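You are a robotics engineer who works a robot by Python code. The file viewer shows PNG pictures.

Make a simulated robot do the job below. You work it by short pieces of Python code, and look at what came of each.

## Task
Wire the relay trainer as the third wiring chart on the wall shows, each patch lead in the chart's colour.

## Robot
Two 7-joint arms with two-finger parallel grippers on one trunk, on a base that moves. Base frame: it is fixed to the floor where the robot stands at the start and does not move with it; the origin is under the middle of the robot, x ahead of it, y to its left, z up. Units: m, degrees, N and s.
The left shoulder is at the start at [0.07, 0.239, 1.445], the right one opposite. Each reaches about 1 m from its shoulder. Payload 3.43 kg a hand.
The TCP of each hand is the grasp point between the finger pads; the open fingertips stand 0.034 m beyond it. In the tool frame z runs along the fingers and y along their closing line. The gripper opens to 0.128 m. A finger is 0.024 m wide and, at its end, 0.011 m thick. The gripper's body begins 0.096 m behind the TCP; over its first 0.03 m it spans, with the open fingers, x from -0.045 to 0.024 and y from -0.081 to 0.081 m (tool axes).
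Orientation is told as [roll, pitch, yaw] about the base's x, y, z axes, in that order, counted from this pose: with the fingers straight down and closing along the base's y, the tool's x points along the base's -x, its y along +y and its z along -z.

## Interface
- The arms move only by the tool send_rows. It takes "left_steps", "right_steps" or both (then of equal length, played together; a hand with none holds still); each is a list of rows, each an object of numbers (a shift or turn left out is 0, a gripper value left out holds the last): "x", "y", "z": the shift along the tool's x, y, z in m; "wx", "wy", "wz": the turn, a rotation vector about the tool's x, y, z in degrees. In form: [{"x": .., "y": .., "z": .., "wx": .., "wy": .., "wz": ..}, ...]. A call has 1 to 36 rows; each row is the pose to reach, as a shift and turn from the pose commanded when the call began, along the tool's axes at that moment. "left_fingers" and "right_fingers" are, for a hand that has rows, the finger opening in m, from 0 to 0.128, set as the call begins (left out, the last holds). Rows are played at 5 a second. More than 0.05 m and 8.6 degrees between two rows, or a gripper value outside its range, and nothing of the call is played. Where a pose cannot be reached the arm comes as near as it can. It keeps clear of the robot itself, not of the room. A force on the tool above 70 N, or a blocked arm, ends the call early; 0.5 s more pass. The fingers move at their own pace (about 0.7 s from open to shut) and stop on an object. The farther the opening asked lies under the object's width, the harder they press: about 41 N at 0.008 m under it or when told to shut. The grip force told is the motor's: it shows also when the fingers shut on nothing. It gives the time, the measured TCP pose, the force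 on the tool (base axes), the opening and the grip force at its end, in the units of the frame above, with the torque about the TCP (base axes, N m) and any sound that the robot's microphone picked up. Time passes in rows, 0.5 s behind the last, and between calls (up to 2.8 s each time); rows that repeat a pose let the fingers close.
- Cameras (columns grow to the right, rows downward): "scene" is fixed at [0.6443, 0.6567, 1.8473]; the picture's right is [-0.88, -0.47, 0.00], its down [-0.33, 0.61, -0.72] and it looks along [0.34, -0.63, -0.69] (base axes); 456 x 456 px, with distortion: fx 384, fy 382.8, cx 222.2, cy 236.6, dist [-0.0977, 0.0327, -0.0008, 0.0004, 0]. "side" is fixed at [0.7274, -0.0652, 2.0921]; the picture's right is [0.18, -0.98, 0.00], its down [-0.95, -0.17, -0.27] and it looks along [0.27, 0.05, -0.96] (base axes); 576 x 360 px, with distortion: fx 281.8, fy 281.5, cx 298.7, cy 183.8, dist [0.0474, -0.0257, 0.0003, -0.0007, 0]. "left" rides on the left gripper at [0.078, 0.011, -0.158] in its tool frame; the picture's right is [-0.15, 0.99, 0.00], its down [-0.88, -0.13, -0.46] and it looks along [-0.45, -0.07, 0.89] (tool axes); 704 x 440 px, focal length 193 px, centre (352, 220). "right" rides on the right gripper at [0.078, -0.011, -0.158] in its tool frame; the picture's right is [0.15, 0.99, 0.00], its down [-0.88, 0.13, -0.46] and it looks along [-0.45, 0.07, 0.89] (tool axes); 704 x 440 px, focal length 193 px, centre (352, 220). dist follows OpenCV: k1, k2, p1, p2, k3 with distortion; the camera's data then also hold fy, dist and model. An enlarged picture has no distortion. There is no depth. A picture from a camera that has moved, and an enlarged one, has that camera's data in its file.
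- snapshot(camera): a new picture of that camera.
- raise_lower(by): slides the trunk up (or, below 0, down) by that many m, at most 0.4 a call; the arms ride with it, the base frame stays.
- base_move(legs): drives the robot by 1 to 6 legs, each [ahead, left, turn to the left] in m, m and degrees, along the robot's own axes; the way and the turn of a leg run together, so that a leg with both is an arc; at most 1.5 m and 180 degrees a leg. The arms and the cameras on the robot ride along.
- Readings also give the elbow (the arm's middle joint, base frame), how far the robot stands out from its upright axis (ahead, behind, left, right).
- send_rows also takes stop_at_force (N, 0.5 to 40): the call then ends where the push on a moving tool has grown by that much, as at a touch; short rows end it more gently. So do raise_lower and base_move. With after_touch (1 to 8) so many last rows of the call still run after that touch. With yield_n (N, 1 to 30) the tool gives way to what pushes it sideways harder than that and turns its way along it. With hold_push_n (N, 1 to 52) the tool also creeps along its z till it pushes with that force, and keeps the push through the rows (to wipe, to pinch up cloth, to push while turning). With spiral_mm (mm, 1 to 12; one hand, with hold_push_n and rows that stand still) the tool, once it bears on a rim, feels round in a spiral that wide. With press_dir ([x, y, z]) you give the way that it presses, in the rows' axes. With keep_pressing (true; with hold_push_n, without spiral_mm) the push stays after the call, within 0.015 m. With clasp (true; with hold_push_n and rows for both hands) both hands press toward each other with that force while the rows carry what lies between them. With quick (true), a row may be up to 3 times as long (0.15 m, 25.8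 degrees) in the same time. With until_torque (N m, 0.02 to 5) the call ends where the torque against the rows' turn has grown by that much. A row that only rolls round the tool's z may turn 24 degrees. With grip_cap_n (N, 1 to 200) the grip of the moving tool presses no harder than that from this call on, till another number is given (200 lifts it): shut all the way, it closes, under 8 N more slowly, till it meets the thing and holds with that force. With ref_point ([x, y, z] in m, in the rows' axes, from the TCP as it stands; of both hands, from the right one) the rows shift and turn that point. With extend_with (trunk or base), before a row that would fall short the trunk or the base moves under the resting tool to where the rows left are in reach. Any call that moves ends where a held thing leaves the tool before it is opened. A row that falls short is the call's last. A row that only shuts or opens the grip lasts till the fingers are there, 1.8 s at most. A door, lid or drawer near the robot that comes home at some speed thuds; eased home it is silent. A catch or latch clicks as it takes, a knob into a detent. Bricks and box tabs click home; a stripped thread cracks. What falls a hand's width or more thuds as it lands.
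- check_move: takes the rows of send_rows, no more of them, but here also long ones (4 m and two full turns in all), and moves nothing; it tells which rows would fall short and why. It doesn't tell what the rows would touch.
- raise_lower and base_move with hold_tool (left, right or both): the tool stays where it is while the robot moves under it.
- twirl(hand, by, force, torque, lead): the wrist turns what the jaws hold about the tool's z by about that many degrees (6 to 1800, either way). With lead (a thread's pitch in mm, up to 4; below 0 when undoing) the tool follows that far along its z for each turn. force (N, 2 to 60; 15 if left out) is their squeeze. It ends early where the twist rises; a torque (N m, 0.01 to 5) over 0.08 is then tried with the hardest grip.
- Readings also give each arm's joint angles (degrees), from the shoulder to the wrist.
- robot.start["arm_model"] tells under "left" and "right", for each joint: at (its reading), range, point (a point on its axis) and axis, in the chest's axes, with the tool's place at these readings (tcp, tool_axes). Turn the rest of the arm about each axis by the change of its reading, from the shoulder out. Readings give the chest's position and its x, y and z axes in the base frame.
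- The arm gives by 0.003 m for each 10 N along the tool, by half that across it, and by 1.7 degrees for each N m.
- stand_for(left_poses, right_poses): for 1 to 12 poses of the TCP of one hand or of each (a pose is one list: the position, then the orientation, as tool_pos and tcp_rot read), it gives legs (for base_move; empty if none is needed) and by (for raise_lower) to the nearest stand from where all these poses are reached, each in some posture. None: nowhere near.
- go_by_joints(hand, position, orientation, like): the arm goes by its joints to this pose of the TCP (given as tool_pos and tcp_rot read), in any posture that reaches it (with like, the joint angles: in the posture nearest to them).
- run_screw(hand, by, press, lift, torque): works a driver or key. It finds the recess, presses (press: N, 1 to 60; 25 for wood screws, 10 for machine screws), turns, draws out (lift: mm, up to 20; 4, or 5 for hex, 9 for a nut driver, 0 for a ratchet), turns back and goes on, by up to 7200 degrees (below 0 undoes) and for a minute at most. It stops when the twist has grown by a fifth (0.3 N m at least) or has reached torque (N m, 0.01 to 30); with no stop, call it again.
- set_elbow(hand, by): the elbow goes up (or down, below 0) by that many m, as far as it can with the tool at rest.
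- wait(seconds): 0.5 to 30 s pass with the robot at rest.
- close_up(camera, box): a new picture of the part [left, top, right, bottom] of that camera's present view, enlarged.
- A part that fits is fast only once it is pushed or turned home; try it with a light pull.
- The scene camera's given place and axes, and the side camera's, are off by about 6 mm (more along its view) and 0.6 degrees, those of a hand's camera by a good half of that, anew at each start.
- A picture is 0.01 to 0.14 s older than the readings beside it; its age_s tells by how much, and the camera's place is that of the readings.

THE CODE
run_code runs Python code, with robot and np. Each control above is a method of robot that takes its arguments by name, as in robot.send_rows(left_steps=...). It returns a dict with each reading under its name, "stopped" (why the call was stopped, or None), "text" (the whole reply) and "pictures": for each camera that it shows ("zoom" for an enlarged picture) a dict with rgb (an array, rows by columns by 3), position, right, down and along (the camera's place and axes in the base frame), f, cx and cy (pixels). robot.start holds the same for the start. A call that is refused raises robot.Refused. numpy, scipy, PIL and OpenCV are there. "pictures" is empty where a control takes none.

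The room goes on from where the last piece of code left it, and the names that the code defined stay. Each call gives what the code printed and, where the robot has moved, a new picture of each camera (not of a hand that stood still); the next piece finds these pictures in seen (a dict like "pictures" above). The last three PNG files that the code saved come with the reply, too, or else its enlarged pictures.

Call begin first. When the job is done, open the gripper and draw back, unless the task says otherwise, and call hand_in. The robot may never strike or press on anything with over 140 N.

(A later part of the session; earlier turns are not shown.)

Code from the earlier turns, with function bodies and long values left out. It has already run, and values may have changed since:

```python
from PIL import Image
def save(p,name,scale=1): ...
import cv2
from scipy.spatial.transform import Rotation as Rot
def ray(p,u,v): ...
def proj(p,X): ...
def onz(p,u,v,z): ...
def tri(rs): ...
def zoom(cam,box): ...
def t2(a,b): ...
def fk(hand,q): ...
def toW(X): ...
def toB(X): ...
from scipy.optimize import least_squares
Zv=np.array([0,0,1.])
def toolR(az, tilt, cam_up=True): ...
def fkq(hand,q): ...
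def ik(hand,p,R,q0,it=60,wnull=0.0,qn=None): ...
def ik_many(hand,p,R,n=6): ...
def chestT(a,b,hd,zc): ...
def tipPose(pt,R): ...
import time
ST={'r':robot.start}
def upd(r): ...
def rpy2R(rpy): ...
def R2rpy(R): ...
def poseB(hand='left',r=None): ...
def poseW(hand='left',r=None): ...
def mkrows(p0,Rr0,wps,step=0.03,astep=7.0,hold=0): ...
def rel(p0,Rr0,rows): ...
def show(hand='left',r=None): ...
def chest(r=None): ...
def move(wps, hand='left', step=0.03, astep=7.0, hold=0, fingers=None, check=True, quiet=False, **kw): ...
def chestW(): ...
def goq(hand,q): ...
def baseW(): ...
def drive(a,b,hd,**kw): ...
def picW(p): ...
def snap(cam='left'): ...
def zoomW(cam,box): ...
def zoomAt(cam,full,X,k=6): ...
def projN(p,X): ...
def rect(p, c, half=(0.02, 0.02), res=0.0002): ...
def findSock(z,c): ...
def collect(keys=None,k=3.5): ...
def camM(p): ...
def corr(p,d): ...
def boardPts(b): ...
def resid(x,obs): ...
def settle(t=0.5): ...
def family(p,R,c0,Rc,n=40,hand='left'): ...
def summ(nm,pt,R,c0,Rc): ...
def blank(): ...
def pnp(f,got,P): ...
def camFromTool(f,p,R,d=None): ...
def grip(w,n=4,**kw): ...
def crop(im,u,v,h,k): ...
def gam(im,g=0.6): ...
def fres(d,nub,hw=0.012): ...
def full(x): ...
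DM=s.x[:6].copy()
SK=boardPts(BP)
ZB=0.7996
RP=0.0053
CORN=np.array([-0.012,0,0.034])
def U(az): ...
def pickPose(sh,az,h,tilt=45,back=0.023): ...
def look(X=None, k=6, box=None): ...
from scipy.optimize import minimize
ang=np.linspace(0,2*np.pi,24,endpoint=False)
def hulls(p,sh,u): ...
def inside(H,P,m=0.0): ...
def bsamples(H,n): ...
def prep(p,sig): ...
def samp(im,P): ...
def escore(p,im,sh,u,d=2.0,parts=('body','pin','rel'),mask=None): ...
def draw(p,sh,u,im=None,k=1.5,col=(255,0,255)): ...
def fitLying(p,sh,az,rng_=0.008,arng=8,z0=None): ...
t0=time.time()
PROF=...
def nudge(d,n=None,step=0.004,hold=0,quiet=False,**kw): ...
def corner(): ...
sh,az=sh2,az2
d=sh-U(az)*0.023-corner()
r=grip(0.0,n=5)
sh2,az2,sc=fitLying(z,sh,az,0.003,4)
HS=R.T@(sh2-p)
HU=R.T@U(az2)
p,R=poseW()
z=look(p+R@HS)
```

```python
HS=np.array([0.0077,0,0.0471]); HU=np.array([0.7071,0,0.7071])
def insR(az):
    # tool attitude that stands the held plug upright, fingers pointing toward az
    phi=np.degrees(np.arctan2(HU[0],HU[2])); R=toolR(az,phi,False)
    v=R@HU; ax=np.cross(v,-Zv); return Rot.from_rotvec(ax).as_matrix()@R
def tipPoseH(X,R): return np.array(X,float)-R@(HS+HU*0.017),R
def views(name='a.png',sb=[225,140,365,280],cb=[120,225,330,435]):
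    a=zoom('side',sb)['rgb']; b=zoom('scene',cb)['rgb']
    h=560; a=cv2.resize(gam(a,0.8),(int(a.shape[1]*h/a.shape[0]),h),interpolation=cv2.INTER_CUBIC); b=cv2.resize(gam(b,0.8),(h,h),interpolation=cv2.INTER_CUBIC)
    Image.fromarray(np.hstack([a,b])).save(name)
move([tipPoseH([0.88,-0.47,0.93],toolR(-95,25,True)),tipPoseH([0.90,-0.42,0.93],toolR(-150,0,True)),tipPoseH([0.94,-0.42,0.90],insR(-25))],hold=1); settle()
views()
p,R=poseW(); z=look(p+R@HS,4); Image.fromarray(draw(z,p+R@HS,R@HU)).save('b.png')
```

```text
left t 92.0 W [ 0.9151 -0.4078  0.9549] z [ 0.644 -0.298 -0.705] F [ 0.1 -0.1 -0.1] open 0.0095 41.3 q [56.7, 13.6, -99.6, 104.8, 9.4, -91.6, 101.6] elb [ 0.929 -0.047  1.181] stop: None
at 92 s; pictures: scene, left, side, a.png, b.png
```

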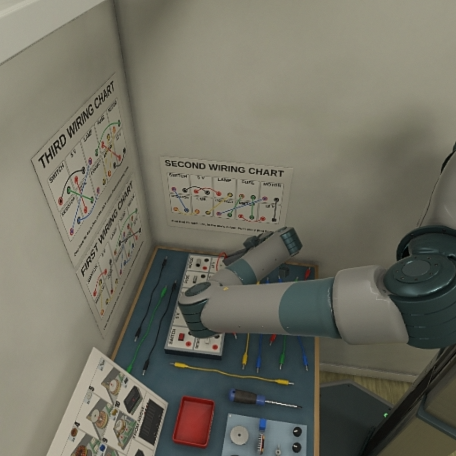

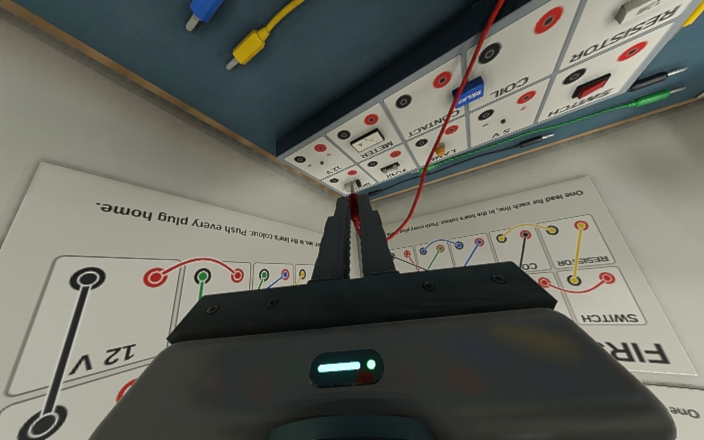

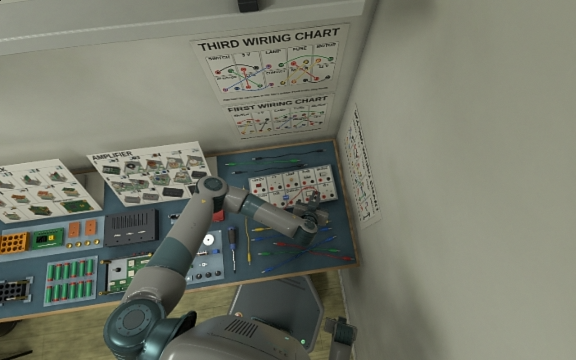

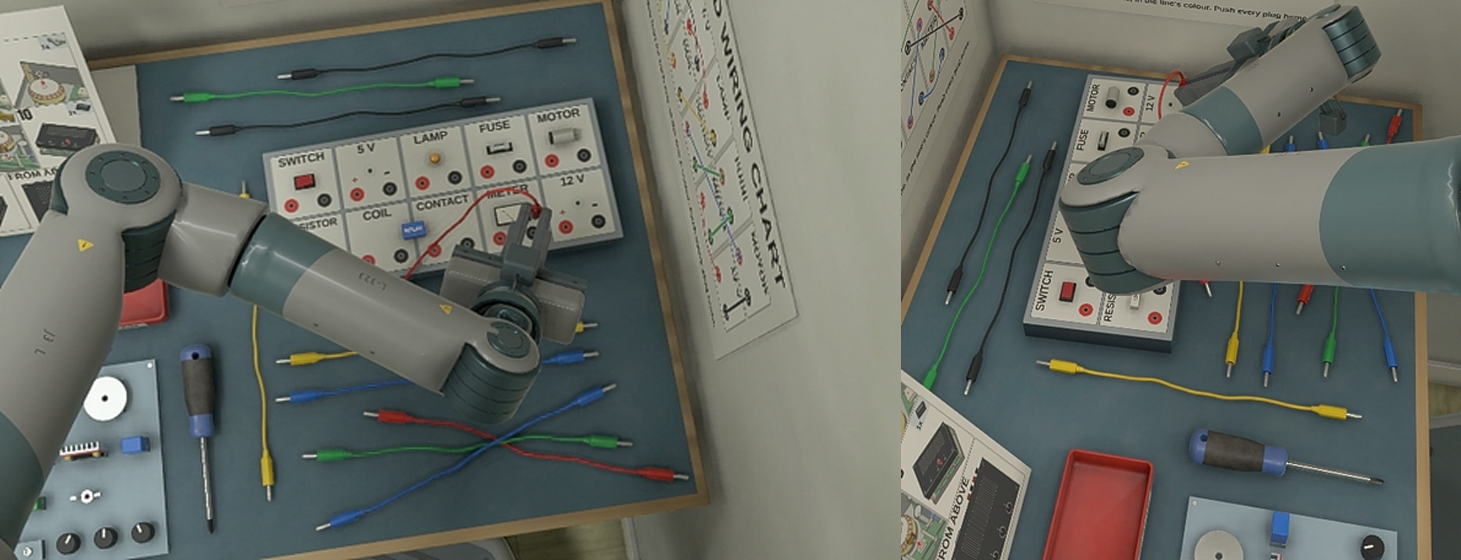

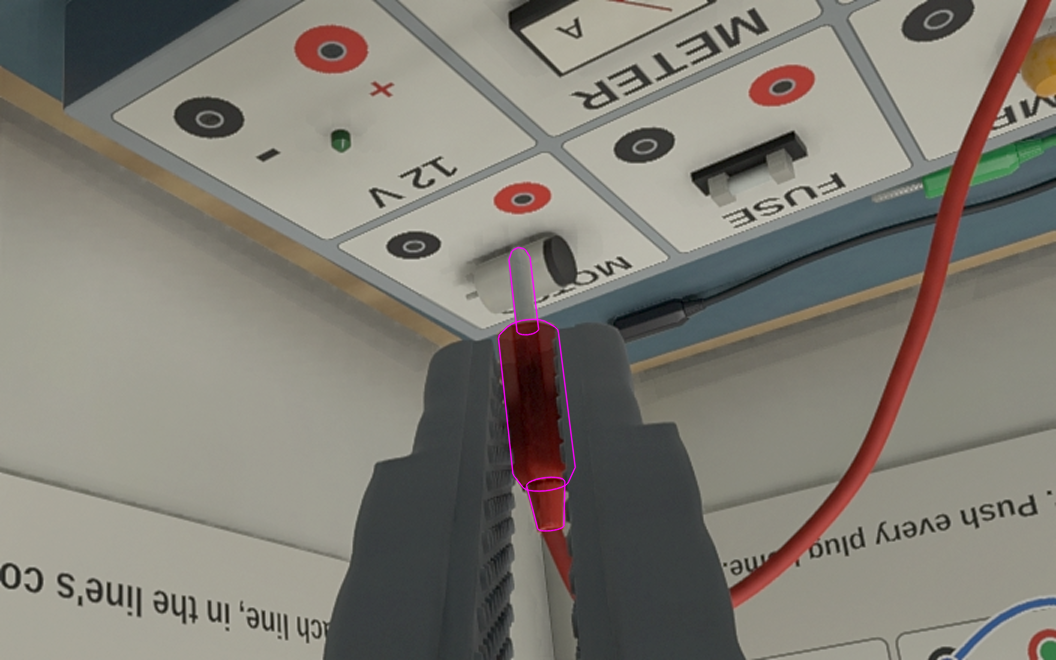

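```python
USED=set()
def tipW():
    p,R=poseW(); return p+R@(HS+HU*0.017)
def locate(target,k=3.2,verbose=True):
    # true camera pose from the free socket rings in view; returns corrected picture and the tool's pose error
    z=look(SK[target]+[0,0,0.008],k); got={}
    for s_ in SK:
        if s_ in USED: continue
        if (SK[s_]-z['position'])@z['along']<0.05: continue
        u,v=proj(z,SK[s_])
        if 25<u<679 and 15<v<425:
            ce=findSock(z,SK[s_])
            if ce is not None: got[s_]=projN(z,ce)
    if not got: return z,None,got
    M=camM(z); p,R=poseW(); tipc=M.T@(tipW()-z['position'])
    def res(d):
        q=corr(z,d); dt=q['position']+camM(q)@tipc-tipW()
        return np.r_[np.concatenate([projN(q,SK[s_])-uv for s_,uv in got.items()])/0.15,dt/0.0012,d[3:]/0.005]
    s2=least_squares(res,np.zeros(6),x_scale=0.001,loss='soft_l1'); q=corr(z,s2.x)
    dt=q['position']+camM(q)@tipc-tipW()
    if verbose: print('rings',list(got),'rms px',round(float(np.std(s2.fun[:-6])*0.15),2),'tip err mm',(dt*1000).round(2),'rot',np.degrees(M@s2.x[3:]).round(2))
    return q,dt,got
def fitHeld(z,free_pitch=False):
    # z: picture with the pose from the tool reading. refines HS,HU across the line of sight only
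    p,R=poseW(); im=prep(z,1.0)
    n=np.array([HU[2],0,-HU[0]]); ey=np.array([0,1.,0])
    def mk(x):
        u=HU+ey*np.radians(x[2]); u/=np.linalg.norm(u)
        return HS+HU*x[0]/1000+ey*x[1]/1000,u
    def fn(x):
        s_,u=mk(x); return -escore(z,im,p+R@s_,R@u,parts=('pin','rel'))+0.5*x[2]**2+0.3*x[0]**2
    g=[(fn([l,t,0]),l,t) for l in np.arange(-3,3.1,0.5) for t in np.arange(-1.5,1.6,0.25)]
    x0=np.array(list(min(g)[1:])+[0.])
    s_=minimize(fn,x0,method='Nelder-Mead',options=dict(initial_simplex=np.vstack([x0,x0+np.diag([.3,.2,.5])]),xatol=0.02,fatol=0.02))
    return mk(s_.x),s_.x,-s_.fun
def mark(im,z,X,k=1.5,col=(0,255,255)):
    u,v=np.round(proj(z,X)*k).astype(int); cv2.drawMarker(im,(int(u),int(v)),col,cv2.MARKER_CROSS,14,1)
tg='T6'; Ri=insR(-20)
move([tipPoseH(SK[tg]+[0,0,0.04],Ri),tipPoseH(SK[tg]+[0,0,0.008],Ri)+(0.012,)],hold=1); settle()
z=look(tipW()+[0,0,0.012],6); (hs,hu),x,sc=fitHeld(z); print(x,sc); HS,HU=hs,hu
p,R=poseW(); Image.fromarray(draw(z,p+R@HS,R@HU)).save('b.png')
q,dt,got=locate(tg); print('tip - socket',(tipW()+dt-SK[tg])*1000)
im=draw(q,p+R@HS+dt,R@HU); [mark(im,q,SK[s_]) for s_ in got]; Image.fromarray(im).save('a.png')
```

```text
left t 94.1 W [ 0.994  -0.3746  0.9   ] z [ 0.661 -0.245 -0.71 ] F [-0.7 -0.8 -0.1] open 0.0095 41.2 q [54.7, 18.6, -98.8, 95.0, 7.8, -80.5, 101.7] elb [ 0.929 -0.008  1.174] stop: None
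[ 0.0095 -0.1218 -0.3467] 42.12883934014085
rings ['T4', 'T5', 'T6', 'B6', 'T7', 'B7', 'T8', 'T9'] rms px 0.05 tip err mm [0.12 0.81 0.57] rot [-0.01 -0.2   0.05]
tip - socket [ 1.0264 -0.6399 10.1507]
at 95 s; pictures: scene, left, side, b.png, a.png
```

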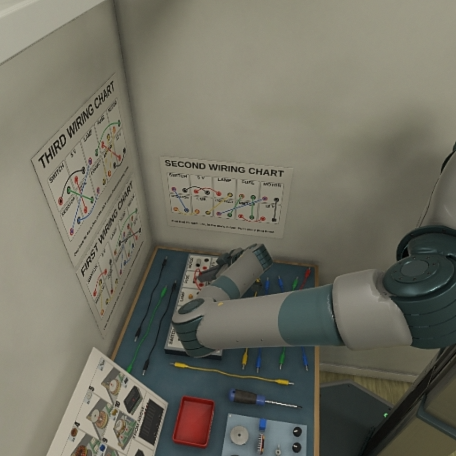

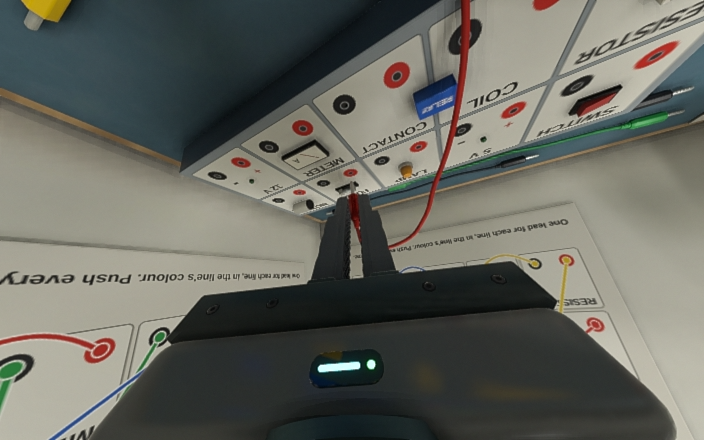

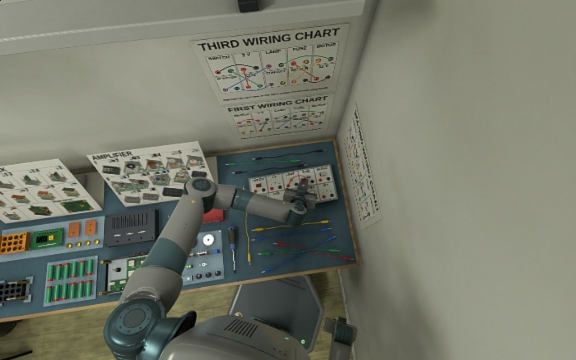

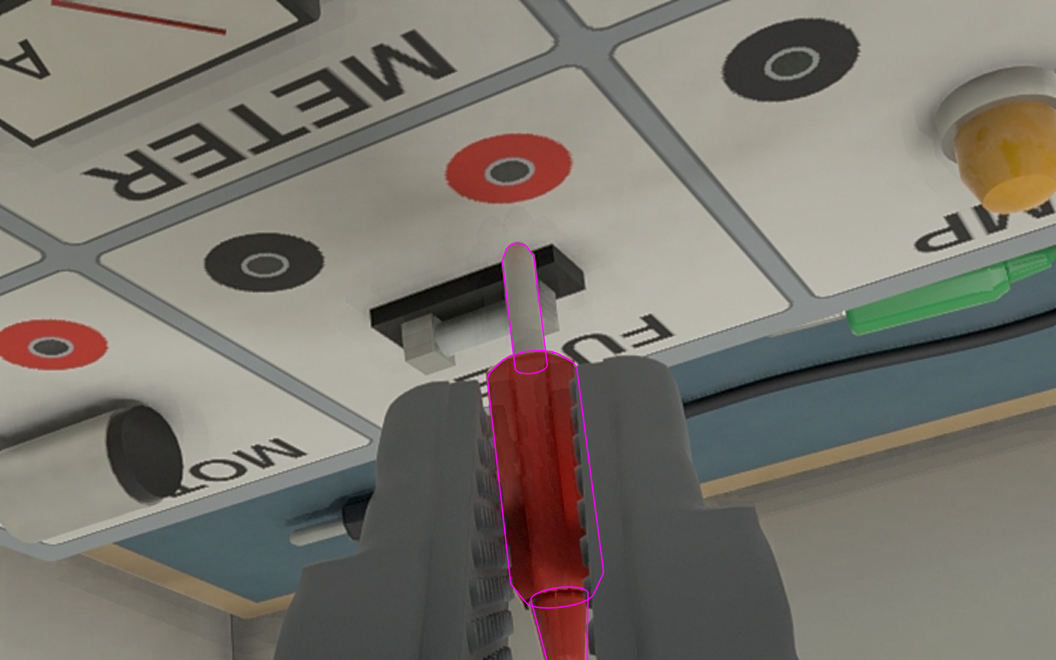

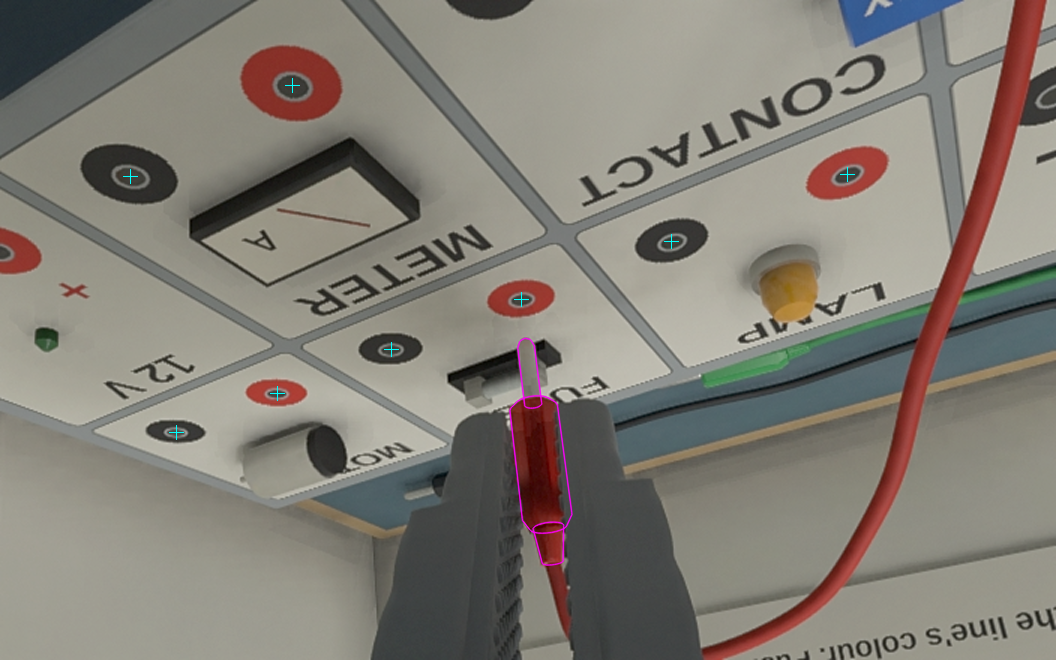

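```python
def offs(tg,verbose=False):
    q,dt,got=locate(tg,verbose=verbose)
    if dt is None: return None,q,dt
    return tipW()+dt-SK[tg],q,dt
def servo(tg,h=0.002,tol=0.0003,n=5):
    for i in range(n):
        e,q,dt=offs(tg); print('  off mm',(e*1000).round(2))
        d=np.array([0,0,h])-e
        if np.linalg.norm(d[:2])<tol and abs(d[2])<0.001: break
        nudge(d,hold=2,quiet=True)
    return e
servo(tg)
r=nudge([0,0,-0.008],step=0.001,stop_at_force=4)
e,q,dt=offs(tg,True); print(e*1000)
z=look(tipW()+[0,0,0.012],6); p,R=poseW(); Image.fromarray(draw(z,p+R@HS,R@HU)).save('a.png')
```

```text
off mm [ 1.02 -0.64 10.15]
  off mm [-0.65 -0.29  1.15]
  off mm [0.02 0.06 1.1 ]
left t 98.5 W [ 0.9931 -0.3733  0.8835] z [ 0.662 -0.245 -0.708] F [-2.4 -0.5  2.3] open 0.0095 40.8 q [53.3, 18.3, -99.0, 92.8, 6.5, -78.8, 102.1] elb [ 0.921 -0.009  1.168] stop: None
rings ['T4', 'T5', 'B6', 'T7', 'B7', 'T8', 'T9'] rms px 0.04 tip err mm [0.17 0.02 1.21] rot [-0.07 -0.15 -0.18]
[ 0.455  -0.1718 -5.658 ]
at 99 s; pictures: scene, left, side, a.png
```

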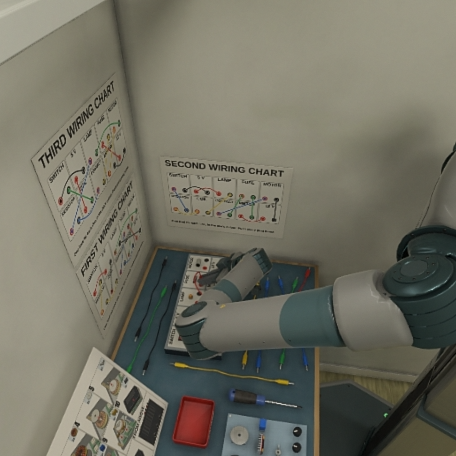

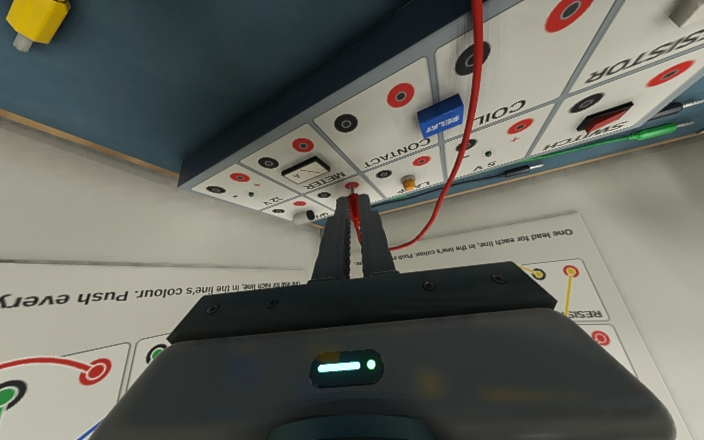

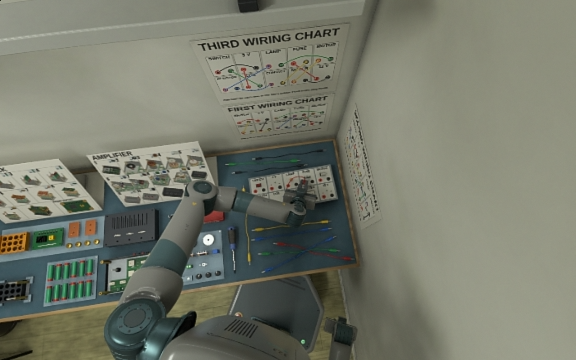

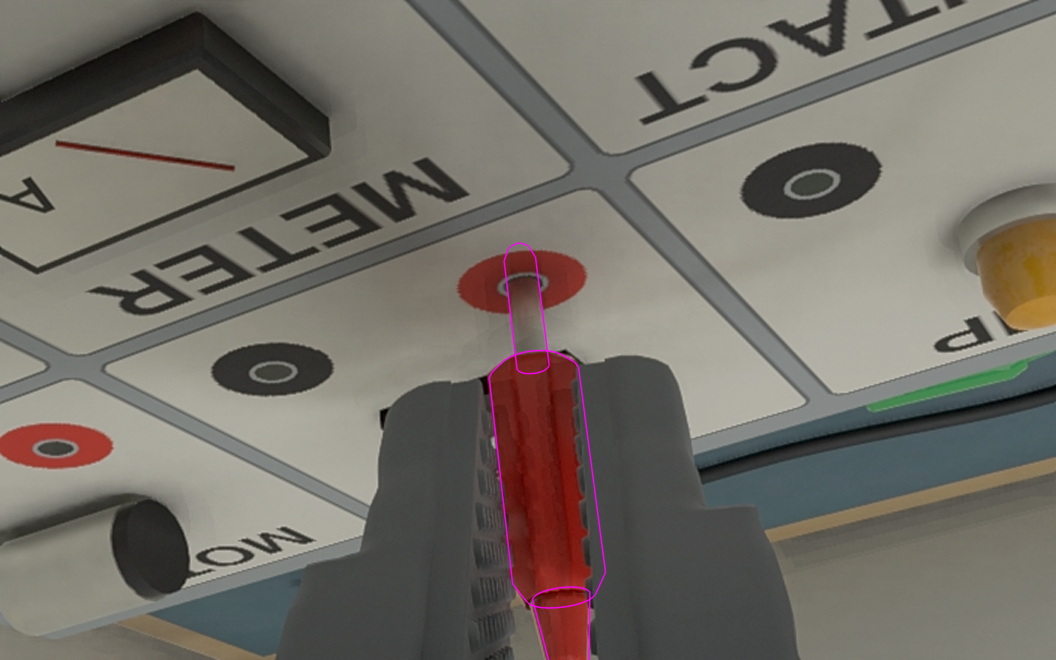

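```python
def FW(): return toW(ST['r']['left_contact_force'])
def sounds(r): return [l for l in r['text'].split('\n') if 'sound' in l.lower() or 'click' in l.lower() or 'heard' in l.lower()]
nudge([-0.0003,0.0001,0],hold=1,quiet=True)
for i in range(7):
    r=nudge([0,0,-0.0025],step=0.001,hold=3,quiet=True)
    e,q,dt=offs(tg); print((e*1000).round(2),FW().round(1),r['left_opening'],r['stopped'],sounds(r))
    if FW()[2]>18 or r['stopped']: break
z=look(tipW()+[0,0,0.02],6); p,R=poseW(); Image.fromarray(draw(z,p+R@HS,R@HU)).save('a.png')
```

```text
[ 0.46 -0.16 -8.47] [-1.  -1.7  2.4] 0.0095 None []
[  0.42  -0.17 -10.67] [-2.2 -0.4  4. ] 0.0095 None []
[  0.42  -0.21 -11.42] [-0.5 -0.   5.5] 0.0095 None []
[  0.47  -0.23 -12.13] [-2.1  0.6  7.7] 0.0095 None []
[  0.44  -0.5  -15.66] [-0.7  1.2  8.6] 0.0095 None []
[  0.47  -0.49 -17.49] [-3.1  1.1  9.5] 0.0095 None ['heard: snap']
[  0.62  -0.55 -17.53] [-3.6 -0.4 14.3] 0.0095 None []
at 108 s; pictures: scene, left, side, a.png
```

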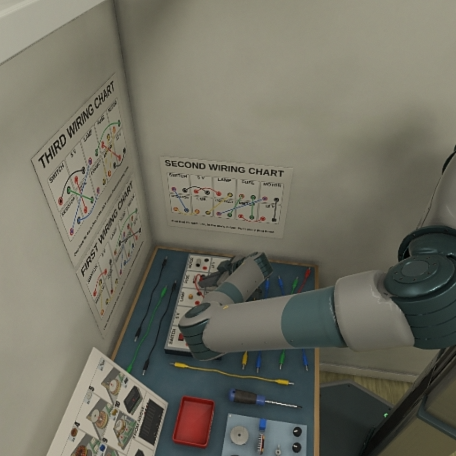

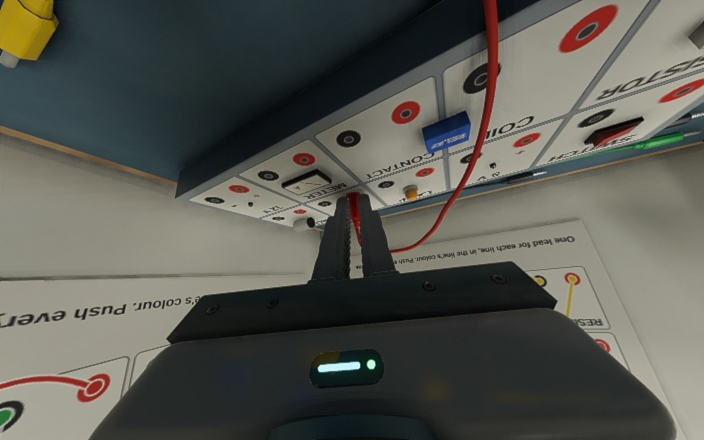

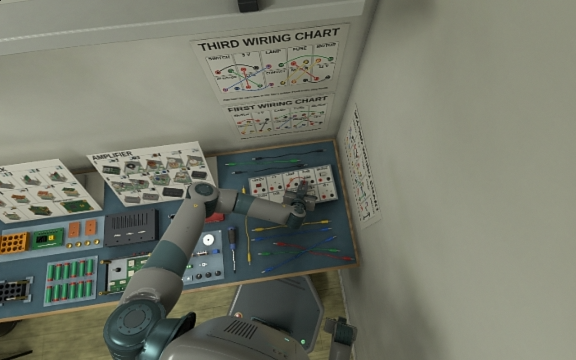

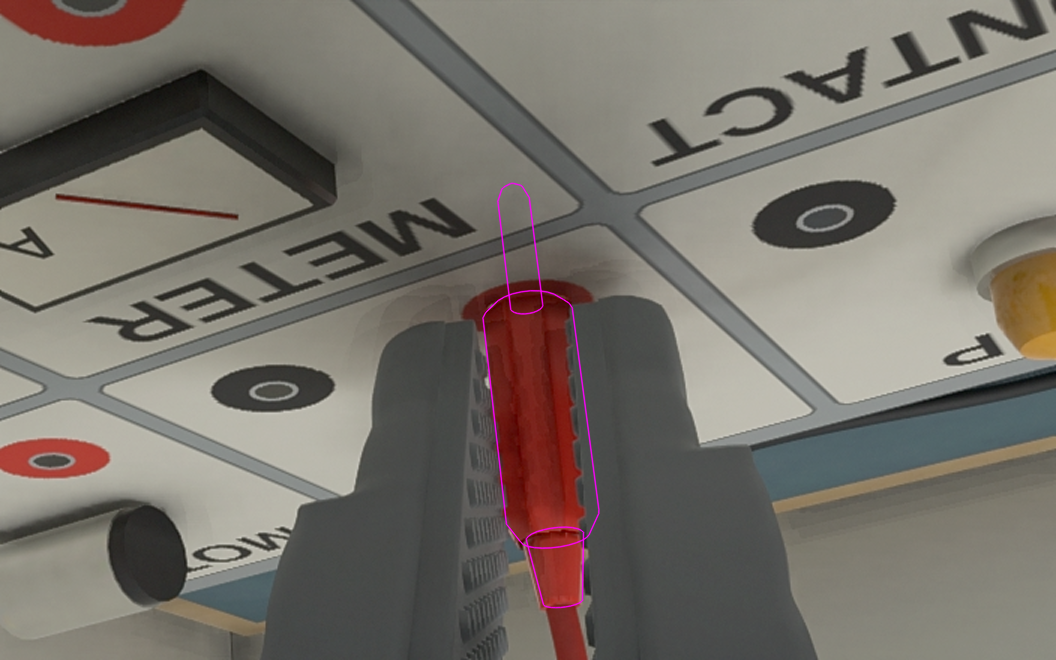

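```python
USED.add(tg)
def release(back=0.05,w=0.022):
    f=FW(); nudge([0,0,min(0.004,max(0,f[2]-2)*0.0003)],hold=1,quiet=True)
    grip(w,n=4); p,R=poseW()
    d=-R[:,2]*back; d[2]+=0.005
    nudge(d,step=0.012,hold=1)
release()
z=look(SK[tg]+[0,0,0.02],5); Image.fromarray(draw(z,SK[tg],-Zv)).save('b.png')
move([([0.85,-0.33,1.02],toolR(-20,25,False)),([0.85,-0.28,1.02],toolR(-20,5,False))],hold=1); settle()
views()
```

```text
left t 111.5 W [ 0.9588 -0.3613  0.9101] z [ 0.666 -0.242 -0.706] F [0.5 0.3 0.6] open 0.022 0.0 q [53.3, 19.2, -99.3, 101.2, 6.1, -86.5, 103.1] elb [0.925 0.    1.167] stop: None
left t 113.8 W [ 0.8502 -0.2811  1.0219] z [ 0.081 -0.033 -0.996] F [ 0.9 -0.2  0.4] open 0.022 0.2 q [59.0, 26.3, -81.2, 121.0, 58.2, -99.5, 97.4] elb [0.964 0.037 1.222] stop: None
at 114 s; pictures: scene, left, side, b.png, a.png
```

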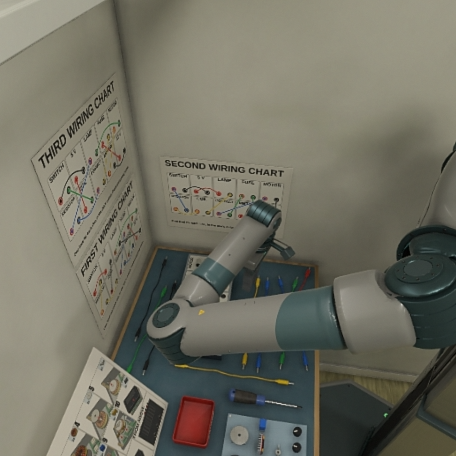

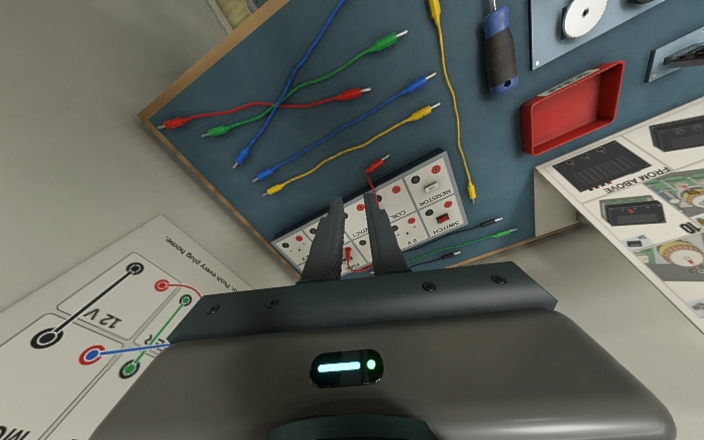

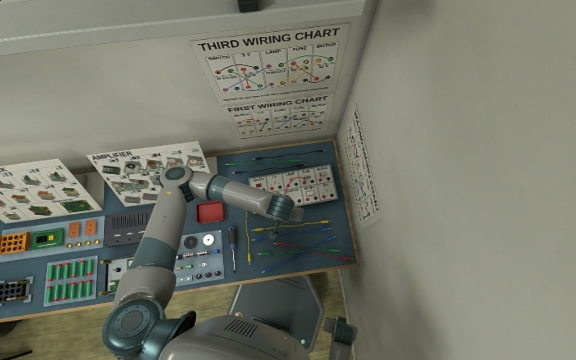

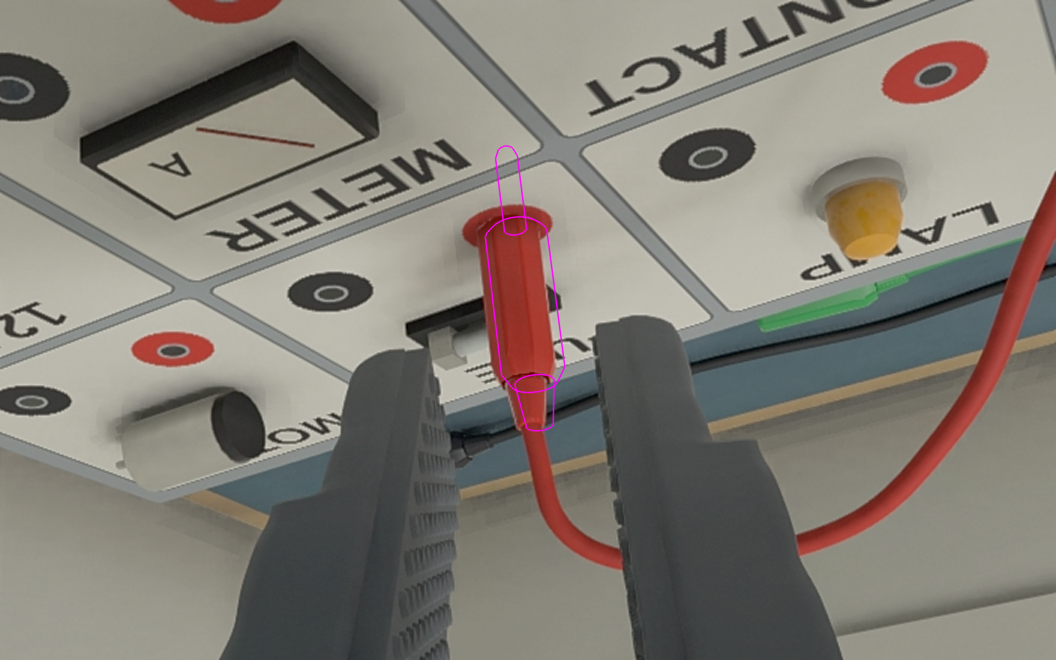

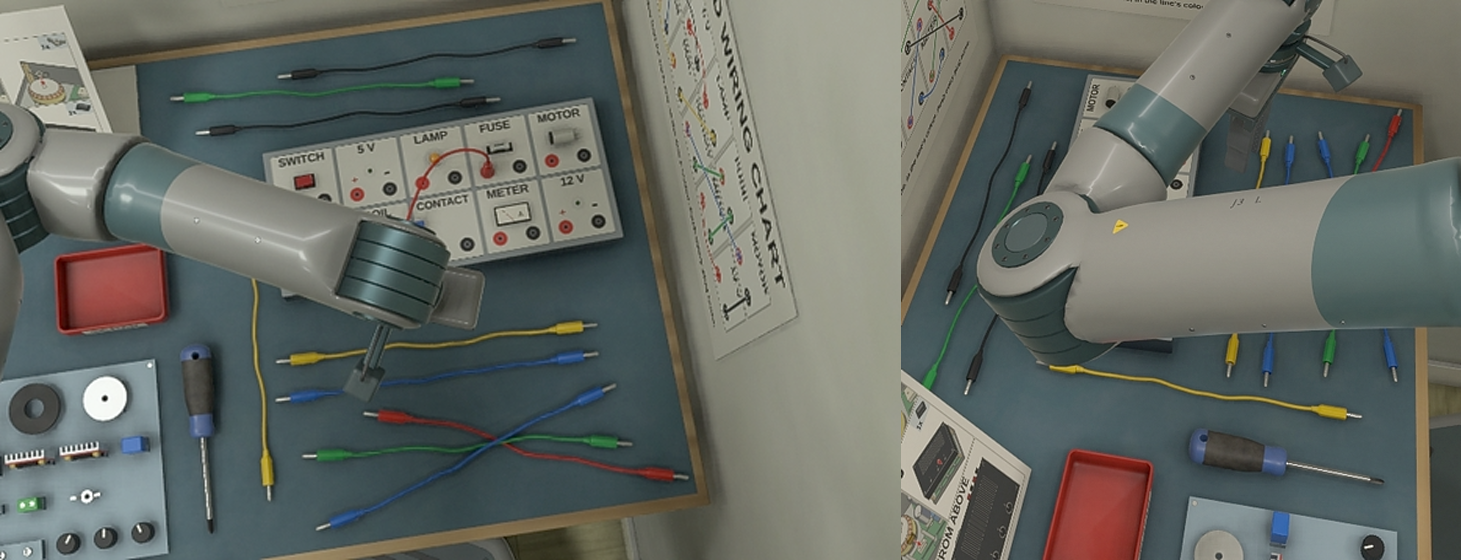

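```python
def fullpic():
    p,R=poseW(); f=snap(); return camFromTool(f,p,R,DM)
f=fullpic(); A=onz(f,388,156,ZB+RP); B=onz(f,368,171,ZB+RP); print(A,B)
u=(A-B)/np.linalg.norm(A-B); az=np.degrees(np.arctan2(u[1],u[0])); sh=A-u*0.017; print(sh,az)
z1=look(sh,6); 
move([pickPose(sh,az,0.12)],hold=1,fingers=0.03); settle()
z2=look(sh,6)
Image.fromarray(np.hstack([draw(z1,sh,U(az),k=1),draw(z2,sh,U(az),k=1)])).save('a.png')
```

```text
[ 0.878  -0.221   0.8049] [ 0.8858 -0.2659  0.8049]
[ 0.8809 -0.2377  0.8049] 99.80237408095037
left t 117.8 W [ 0.8887 -0.2723  0.9496] z [-0.118  0.697 -0.707] F [ 0.5  0.  -0.2] open 0.0295 0.0 q [73.3, 2.7, -114.6, 70.0, 96.4, -103.7, 18.6] elb [ 0.939 -0.144  1.285] stop: None
at 118 s; pictures: scene, left, side, a.png
```

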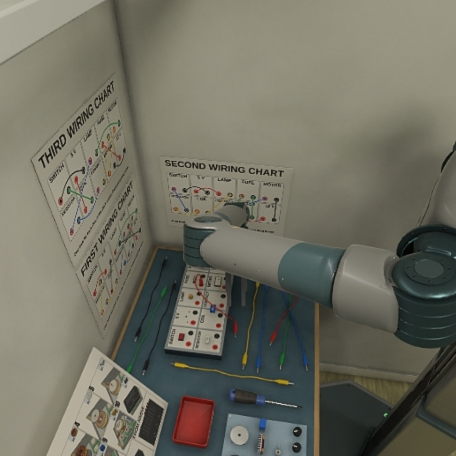

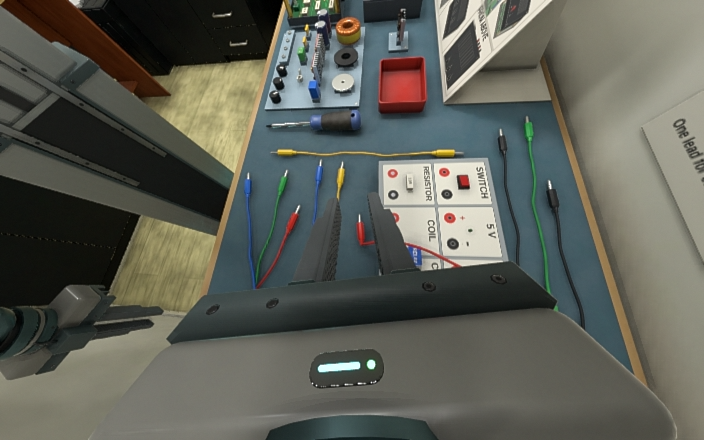

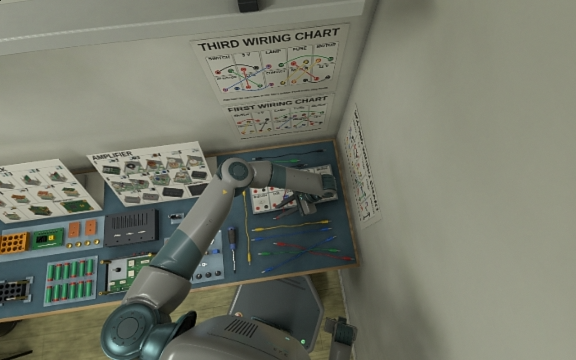

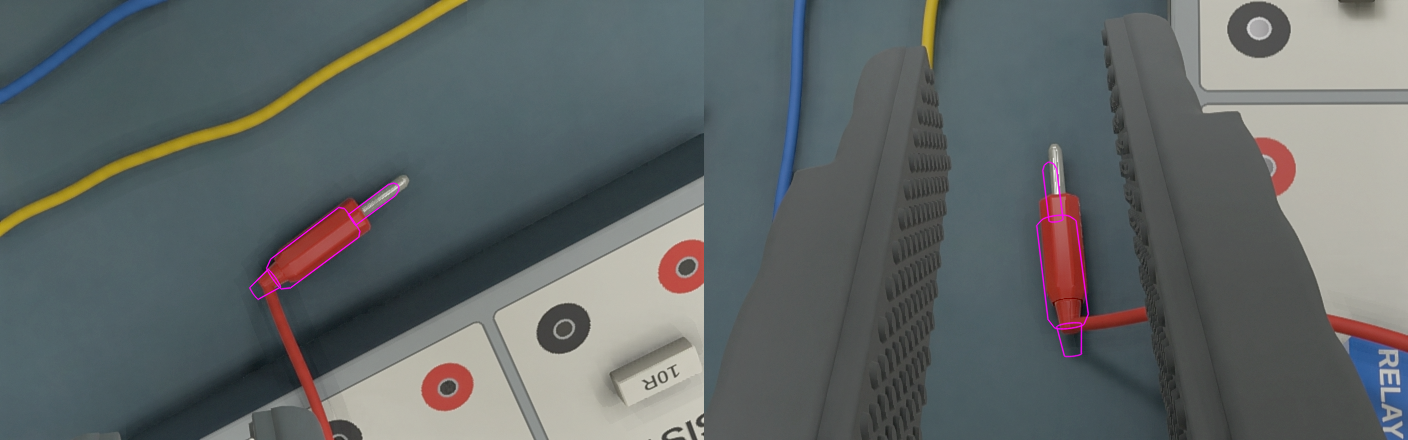

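```python
def fit3D(pics,sh,u,sig=(3.0,1.0)):
    u=u/np.linalg.norm(u); e1=np.cross(u,Zv if abs(u[2])<0.9 else [1,0,0]); e1/=np.linalg.norm(e1); e2=np.cross(e1,u); mid=sh-u*0.012
    def mk(x):
        uu=u+e1*np.radians(x[3])+e2*np.radians(x[4]); uu/=np.linalg.norm(uu)
        return mid+(u*x[0]+e1*x[1]+e2*x[2])/1000+uu*0.012,uu
    x=np.zeros(5)
    for sg in sig:
        ims=[prep(p,sg) for p in pics]
        s_=minimize(lambda x:-sum(escore(p,im,*mk(x),d=1+sg) for p,im in zip(pics,ims)),x,method='Nelder-Mead',options=dict(initial_simplex=np.vstack([x,x+np.diag([.5,.4,.5,1.5,1.5])*sg]),xatol=0.03,fatol=0.03)); x=s_.x
    return mk(x)+(-s_.fun,)
print(fitLying(z1,sh,az)); sh,az,sc=fitLying(z2,sh,az); print(sh,az,sc)
print(fit3D([z1,z2],sh,U(az)))
move([pickPose(sh,az,0.04)],hold=1,fingers=0.02); settle()
z=look(sh); sh,az,sc=fitLying(z,sh,az,0.004,4); print(sh,az,sc); a_=draw(z,sh,U(az),k=1)
move([pickPose(sh,az,0.012)],hold=1,step=0.008); settle()
z=look(sh); sh,az,sc=fitLying(z,sh,az,0.004,4); print(sh,az,sc)
Image.fromarray(np.hstack([a_,draw(z,sh,U(az),k=1)])).save('a.png')
```

```text
(array([ 0.8802, -0.234 ,  0.8049]), np.float64(98.98246116247289), np.float64(141.5601043701172))
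[ 0.8816 -0.2316  0.8049] 97.42043488541238 134.47720336914062
(array([ 0.8817, -0.2341,  0.8002]), array([-0.1359,  0.9874, -0.0813]), np.float64(255.8577880859375))
left t 119.4 W [ 0.8853 -0.2706  0.8719] z [-0.093  0.701 -0.707] F [-0.6 -0.4  0.3] open 0.0194 0.0 q [66.6, -1.4, -118.1, 59.0, 91.7, -99.3, 12.1] elb [ 0.906 -0.158  1.236] stop: None
[ 0.8812 -0.2319  0.8049] 97.37126916498886 129.7753448486328
left t 121.1 W [ 0.8868 -0.2718  0.8513] z [-0.085  0.701 -0.708] F [-1.1  2.8 20.1] open 0.0195 0.0 q [64.1, -2.9, -118.5, 53.7, 89.8, -98.3, 9.7] elb [ 0.893 -0.164  1.219] stop: None
[ 0.8819 -0.2352  0.8049] 93.62637510199411 86.75802612304688
at 122 s; pictures: scene, left, side, a.png
```

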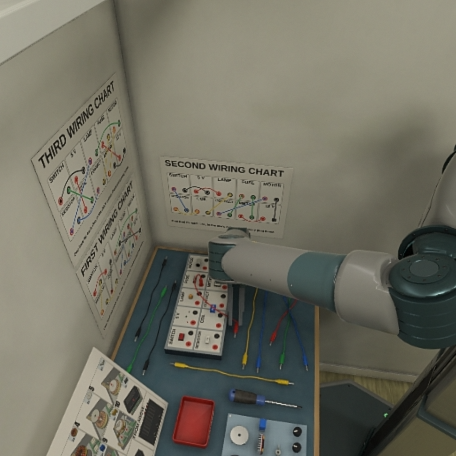

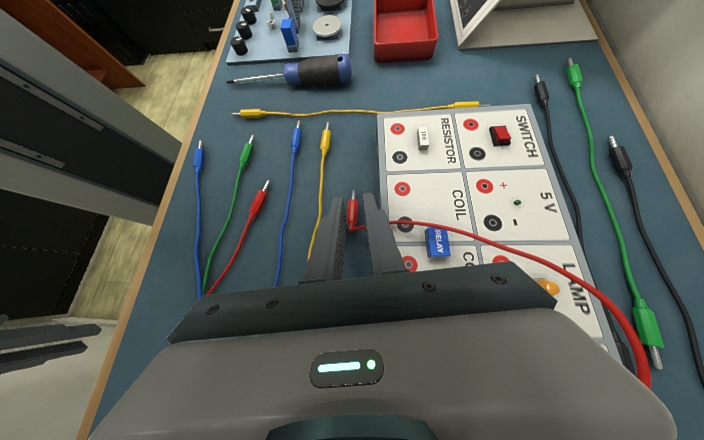

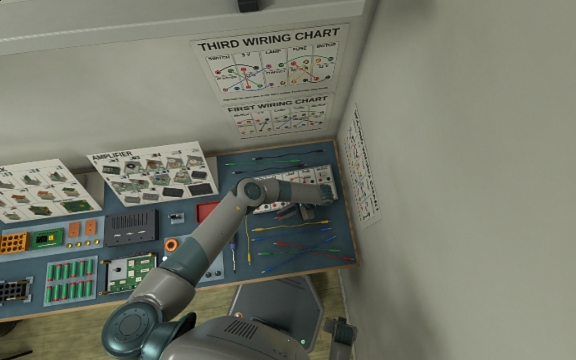

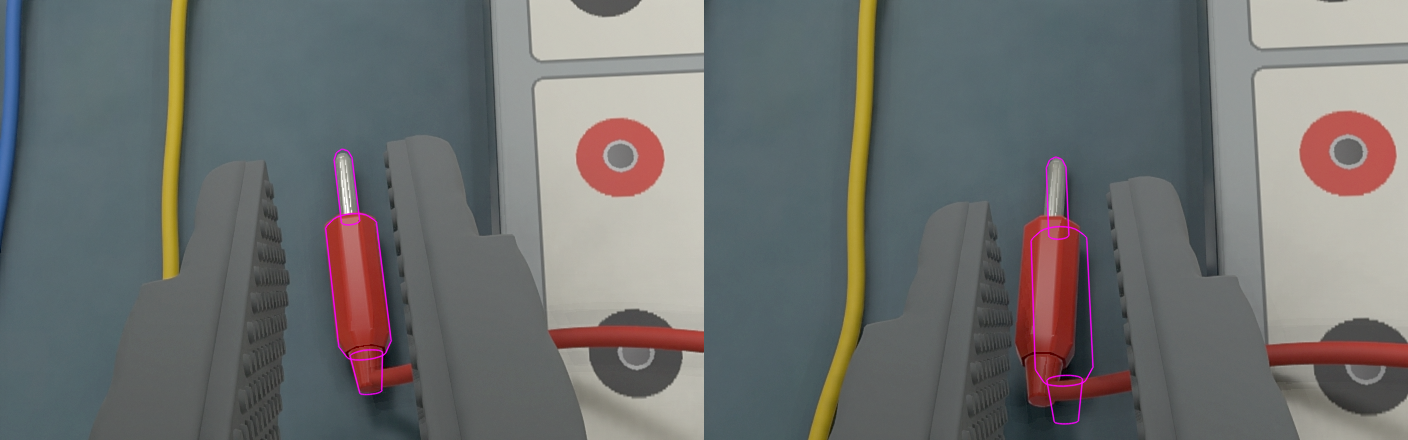

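```python
print(ST['r']['left_wrist_torque'],toW(ST['r']['left_wrist_torque']))
nudge([0,0,0.04],step=0.008,hold=1); settle()
z1=look(sh); s1,az,sc=fitLying(z1,sh,az,0.006,12); print(s1,az,sc)
p,R=poseW()
move([(p+[-0.06,0.0,0.04],Rot.from_euler('y',-25,degrees=True).as_matrix()@toolR(az,25,True))],hold=1); settle()
z2=look(s1); sh,u,sc=fit3D([z1,z2],s1,U(az)); print(sh,u,sc)
Image.fromarray(np.hstack([draw(z1,sh,u,k=1),draw(z2,sh,u,k=1)])).save('a.png')
```

```text
[0.24, -0.49, 0.06] [ 0.0674 -0.5414  0.06  ]
left t 123.2 W [ 0.8877 -0.2708  0.885 ] z [-0.091  0.699 -0.71 ] F [1.  0.1 0.1] open 0.0193 0.0 q [67.9, -0.5, -117.9, 61.1, 92.3, -99.5, 12.9] elb [ 0.911 -0.158  1.246] stop: None
[ 0.8807 -0.2336  0.8049] 89.02456357736743 134.98512268066406
left t 125.2 W [ 0.8276 -0.2712  0.9249] z [ 0.381  0.421 -0.823] F [0.2 0.7 0.4] open 0.0193 0.0 q [75.4, 0.4, -124.0, 100.9, 70.2, -95.4, 52.9] elb [ 0.934 -0.158  1.295] stop: None
[ 0.8807 -0.2346  0.8061] [ 0.0158  0.9999 -0.0021] 263.51885986328125
at 126 s; pictures: scene, left, side, a.png
```

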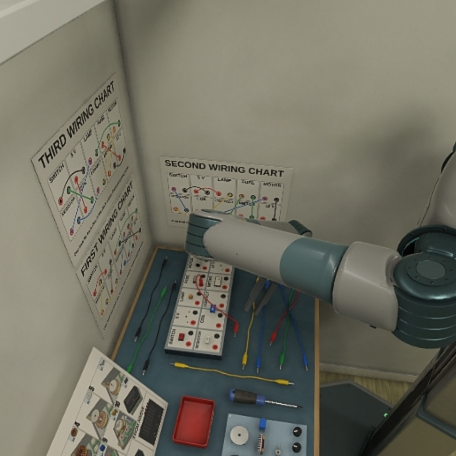

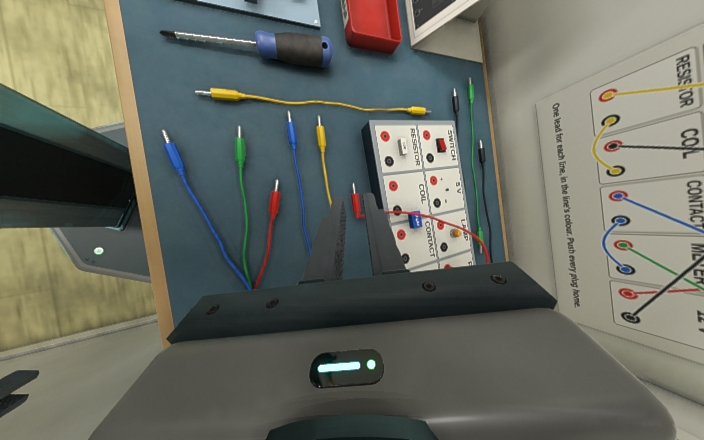

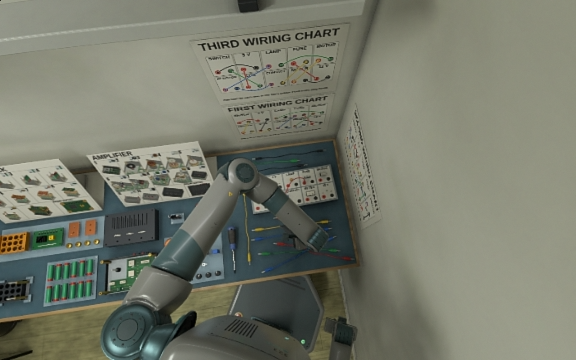

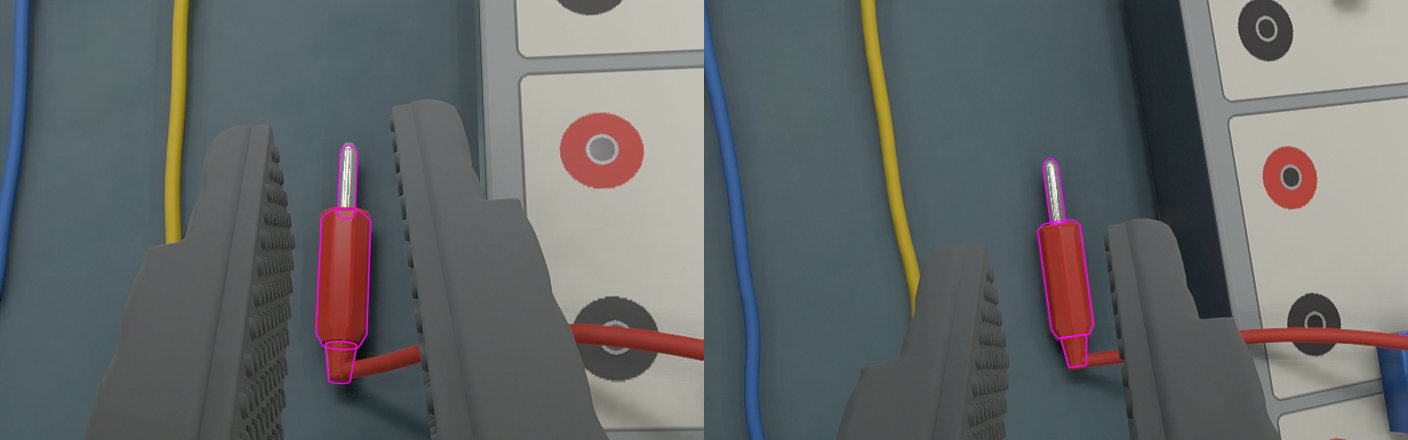

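```python
def approach(sh,az,tilt=45,back=0.023,w=0.02,h0=0.05,name='a.png',rng0=0.008,arng0=12):
    ims=[]
    r=move([pickPose(sh,az,h0,tilt,back)],hold=1,fingers=w,step=0.02); settle()
    z=look(sh); sh,az,sc=fitLying(z,sh,az,rng0,arng0); print('fit',sh,round(az,1),round(sc)); ims.append(draw(z,sh,U(az),k=1))
    if sc>100:
        r=move([pickPose(sh,az,0.012,tilt,back)],step=0.005,stop_at_force=3); settle()
        z=look(sh); sh,az,sc=fitLying(z,sh,az,0.004,8); print('fit',sh,round(az,1),round(sc)); ims.append(draw(z,sh,U(az),k=1))
        if r['stopped']: sc=0
    Image.fromarray(np.hstack(ims)).save(name)
    return sh,az,sc
def touchDown(sh,az,tilt=45,back=0.023):
    move([pickPose(sh,az,0.008,tilt,back)],step=0.004,stop_at_force=3,quiet=True)
    r=nudge([0,0,-0.013],step=0.001,stop_at_force=3,quiet=True); c=corner()
    z=look(sh); sh,az,sc=fitLying(z,sh,az,0.003,4); p,R=poseW()
    print('touch',bool(r['stopped']),'corner h mm',round((c[2]-ZB)*1000,1),'behind',round((sh-c)@U(az)*1000,1),'side',round((sh-U(az)*back-c)@U(az+90)*1000,1),'az',round(az,1),'sc',round(sc))
    return sh,az,sc,z,c[2]-ZB
az=89.1
move([pickPose(sh,az,0.10,0,0.020)])
sh,az,sc=approach(sh,az,0,0.020,w=0.018)
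```

```text
left t 127.5 W [ 0.8808 -0.2391  0.933 ] z [ 0.007  0.007 -1.   ] F [-0.  -0.3 -0.1] open 0.0193 0.1 q [78.8, 27.9, -117.9, 112.2, 66.0, -64.7, 29.1] elb [1.001 0.032 1.326] stop: None
left t 128.6 W [ 0.8802 -0.244   0.8826] z [-0.003  0.002 -1.   ] F [-0.4  0.4 -0.4] open 0.0174 0.0 q [73.7, 26.3, -118.5, 106.2, 63.3, -61.6, 27.5] elb [0.993 0.026 1.293] stop: None
fit [ 0.8802 -0.2344  0.8049] 89.2 136
left t 131.5 W [ 0.8817 -0.2425  0.8456] z [ 0.002 -0.004 -1.   ] F [-0.  -0.4  0.5] open 0.0174 0.1 q [70.5, 25.1, -119.7, 101.9, 60.6, -58.8, 27.1] elb [0.983 0.019 1.27 ] stop: None
fit [ 0.8812 -0.2343  0.8049] 89.2 135
at 132 s; pictures: scene, left, side, a.png
```

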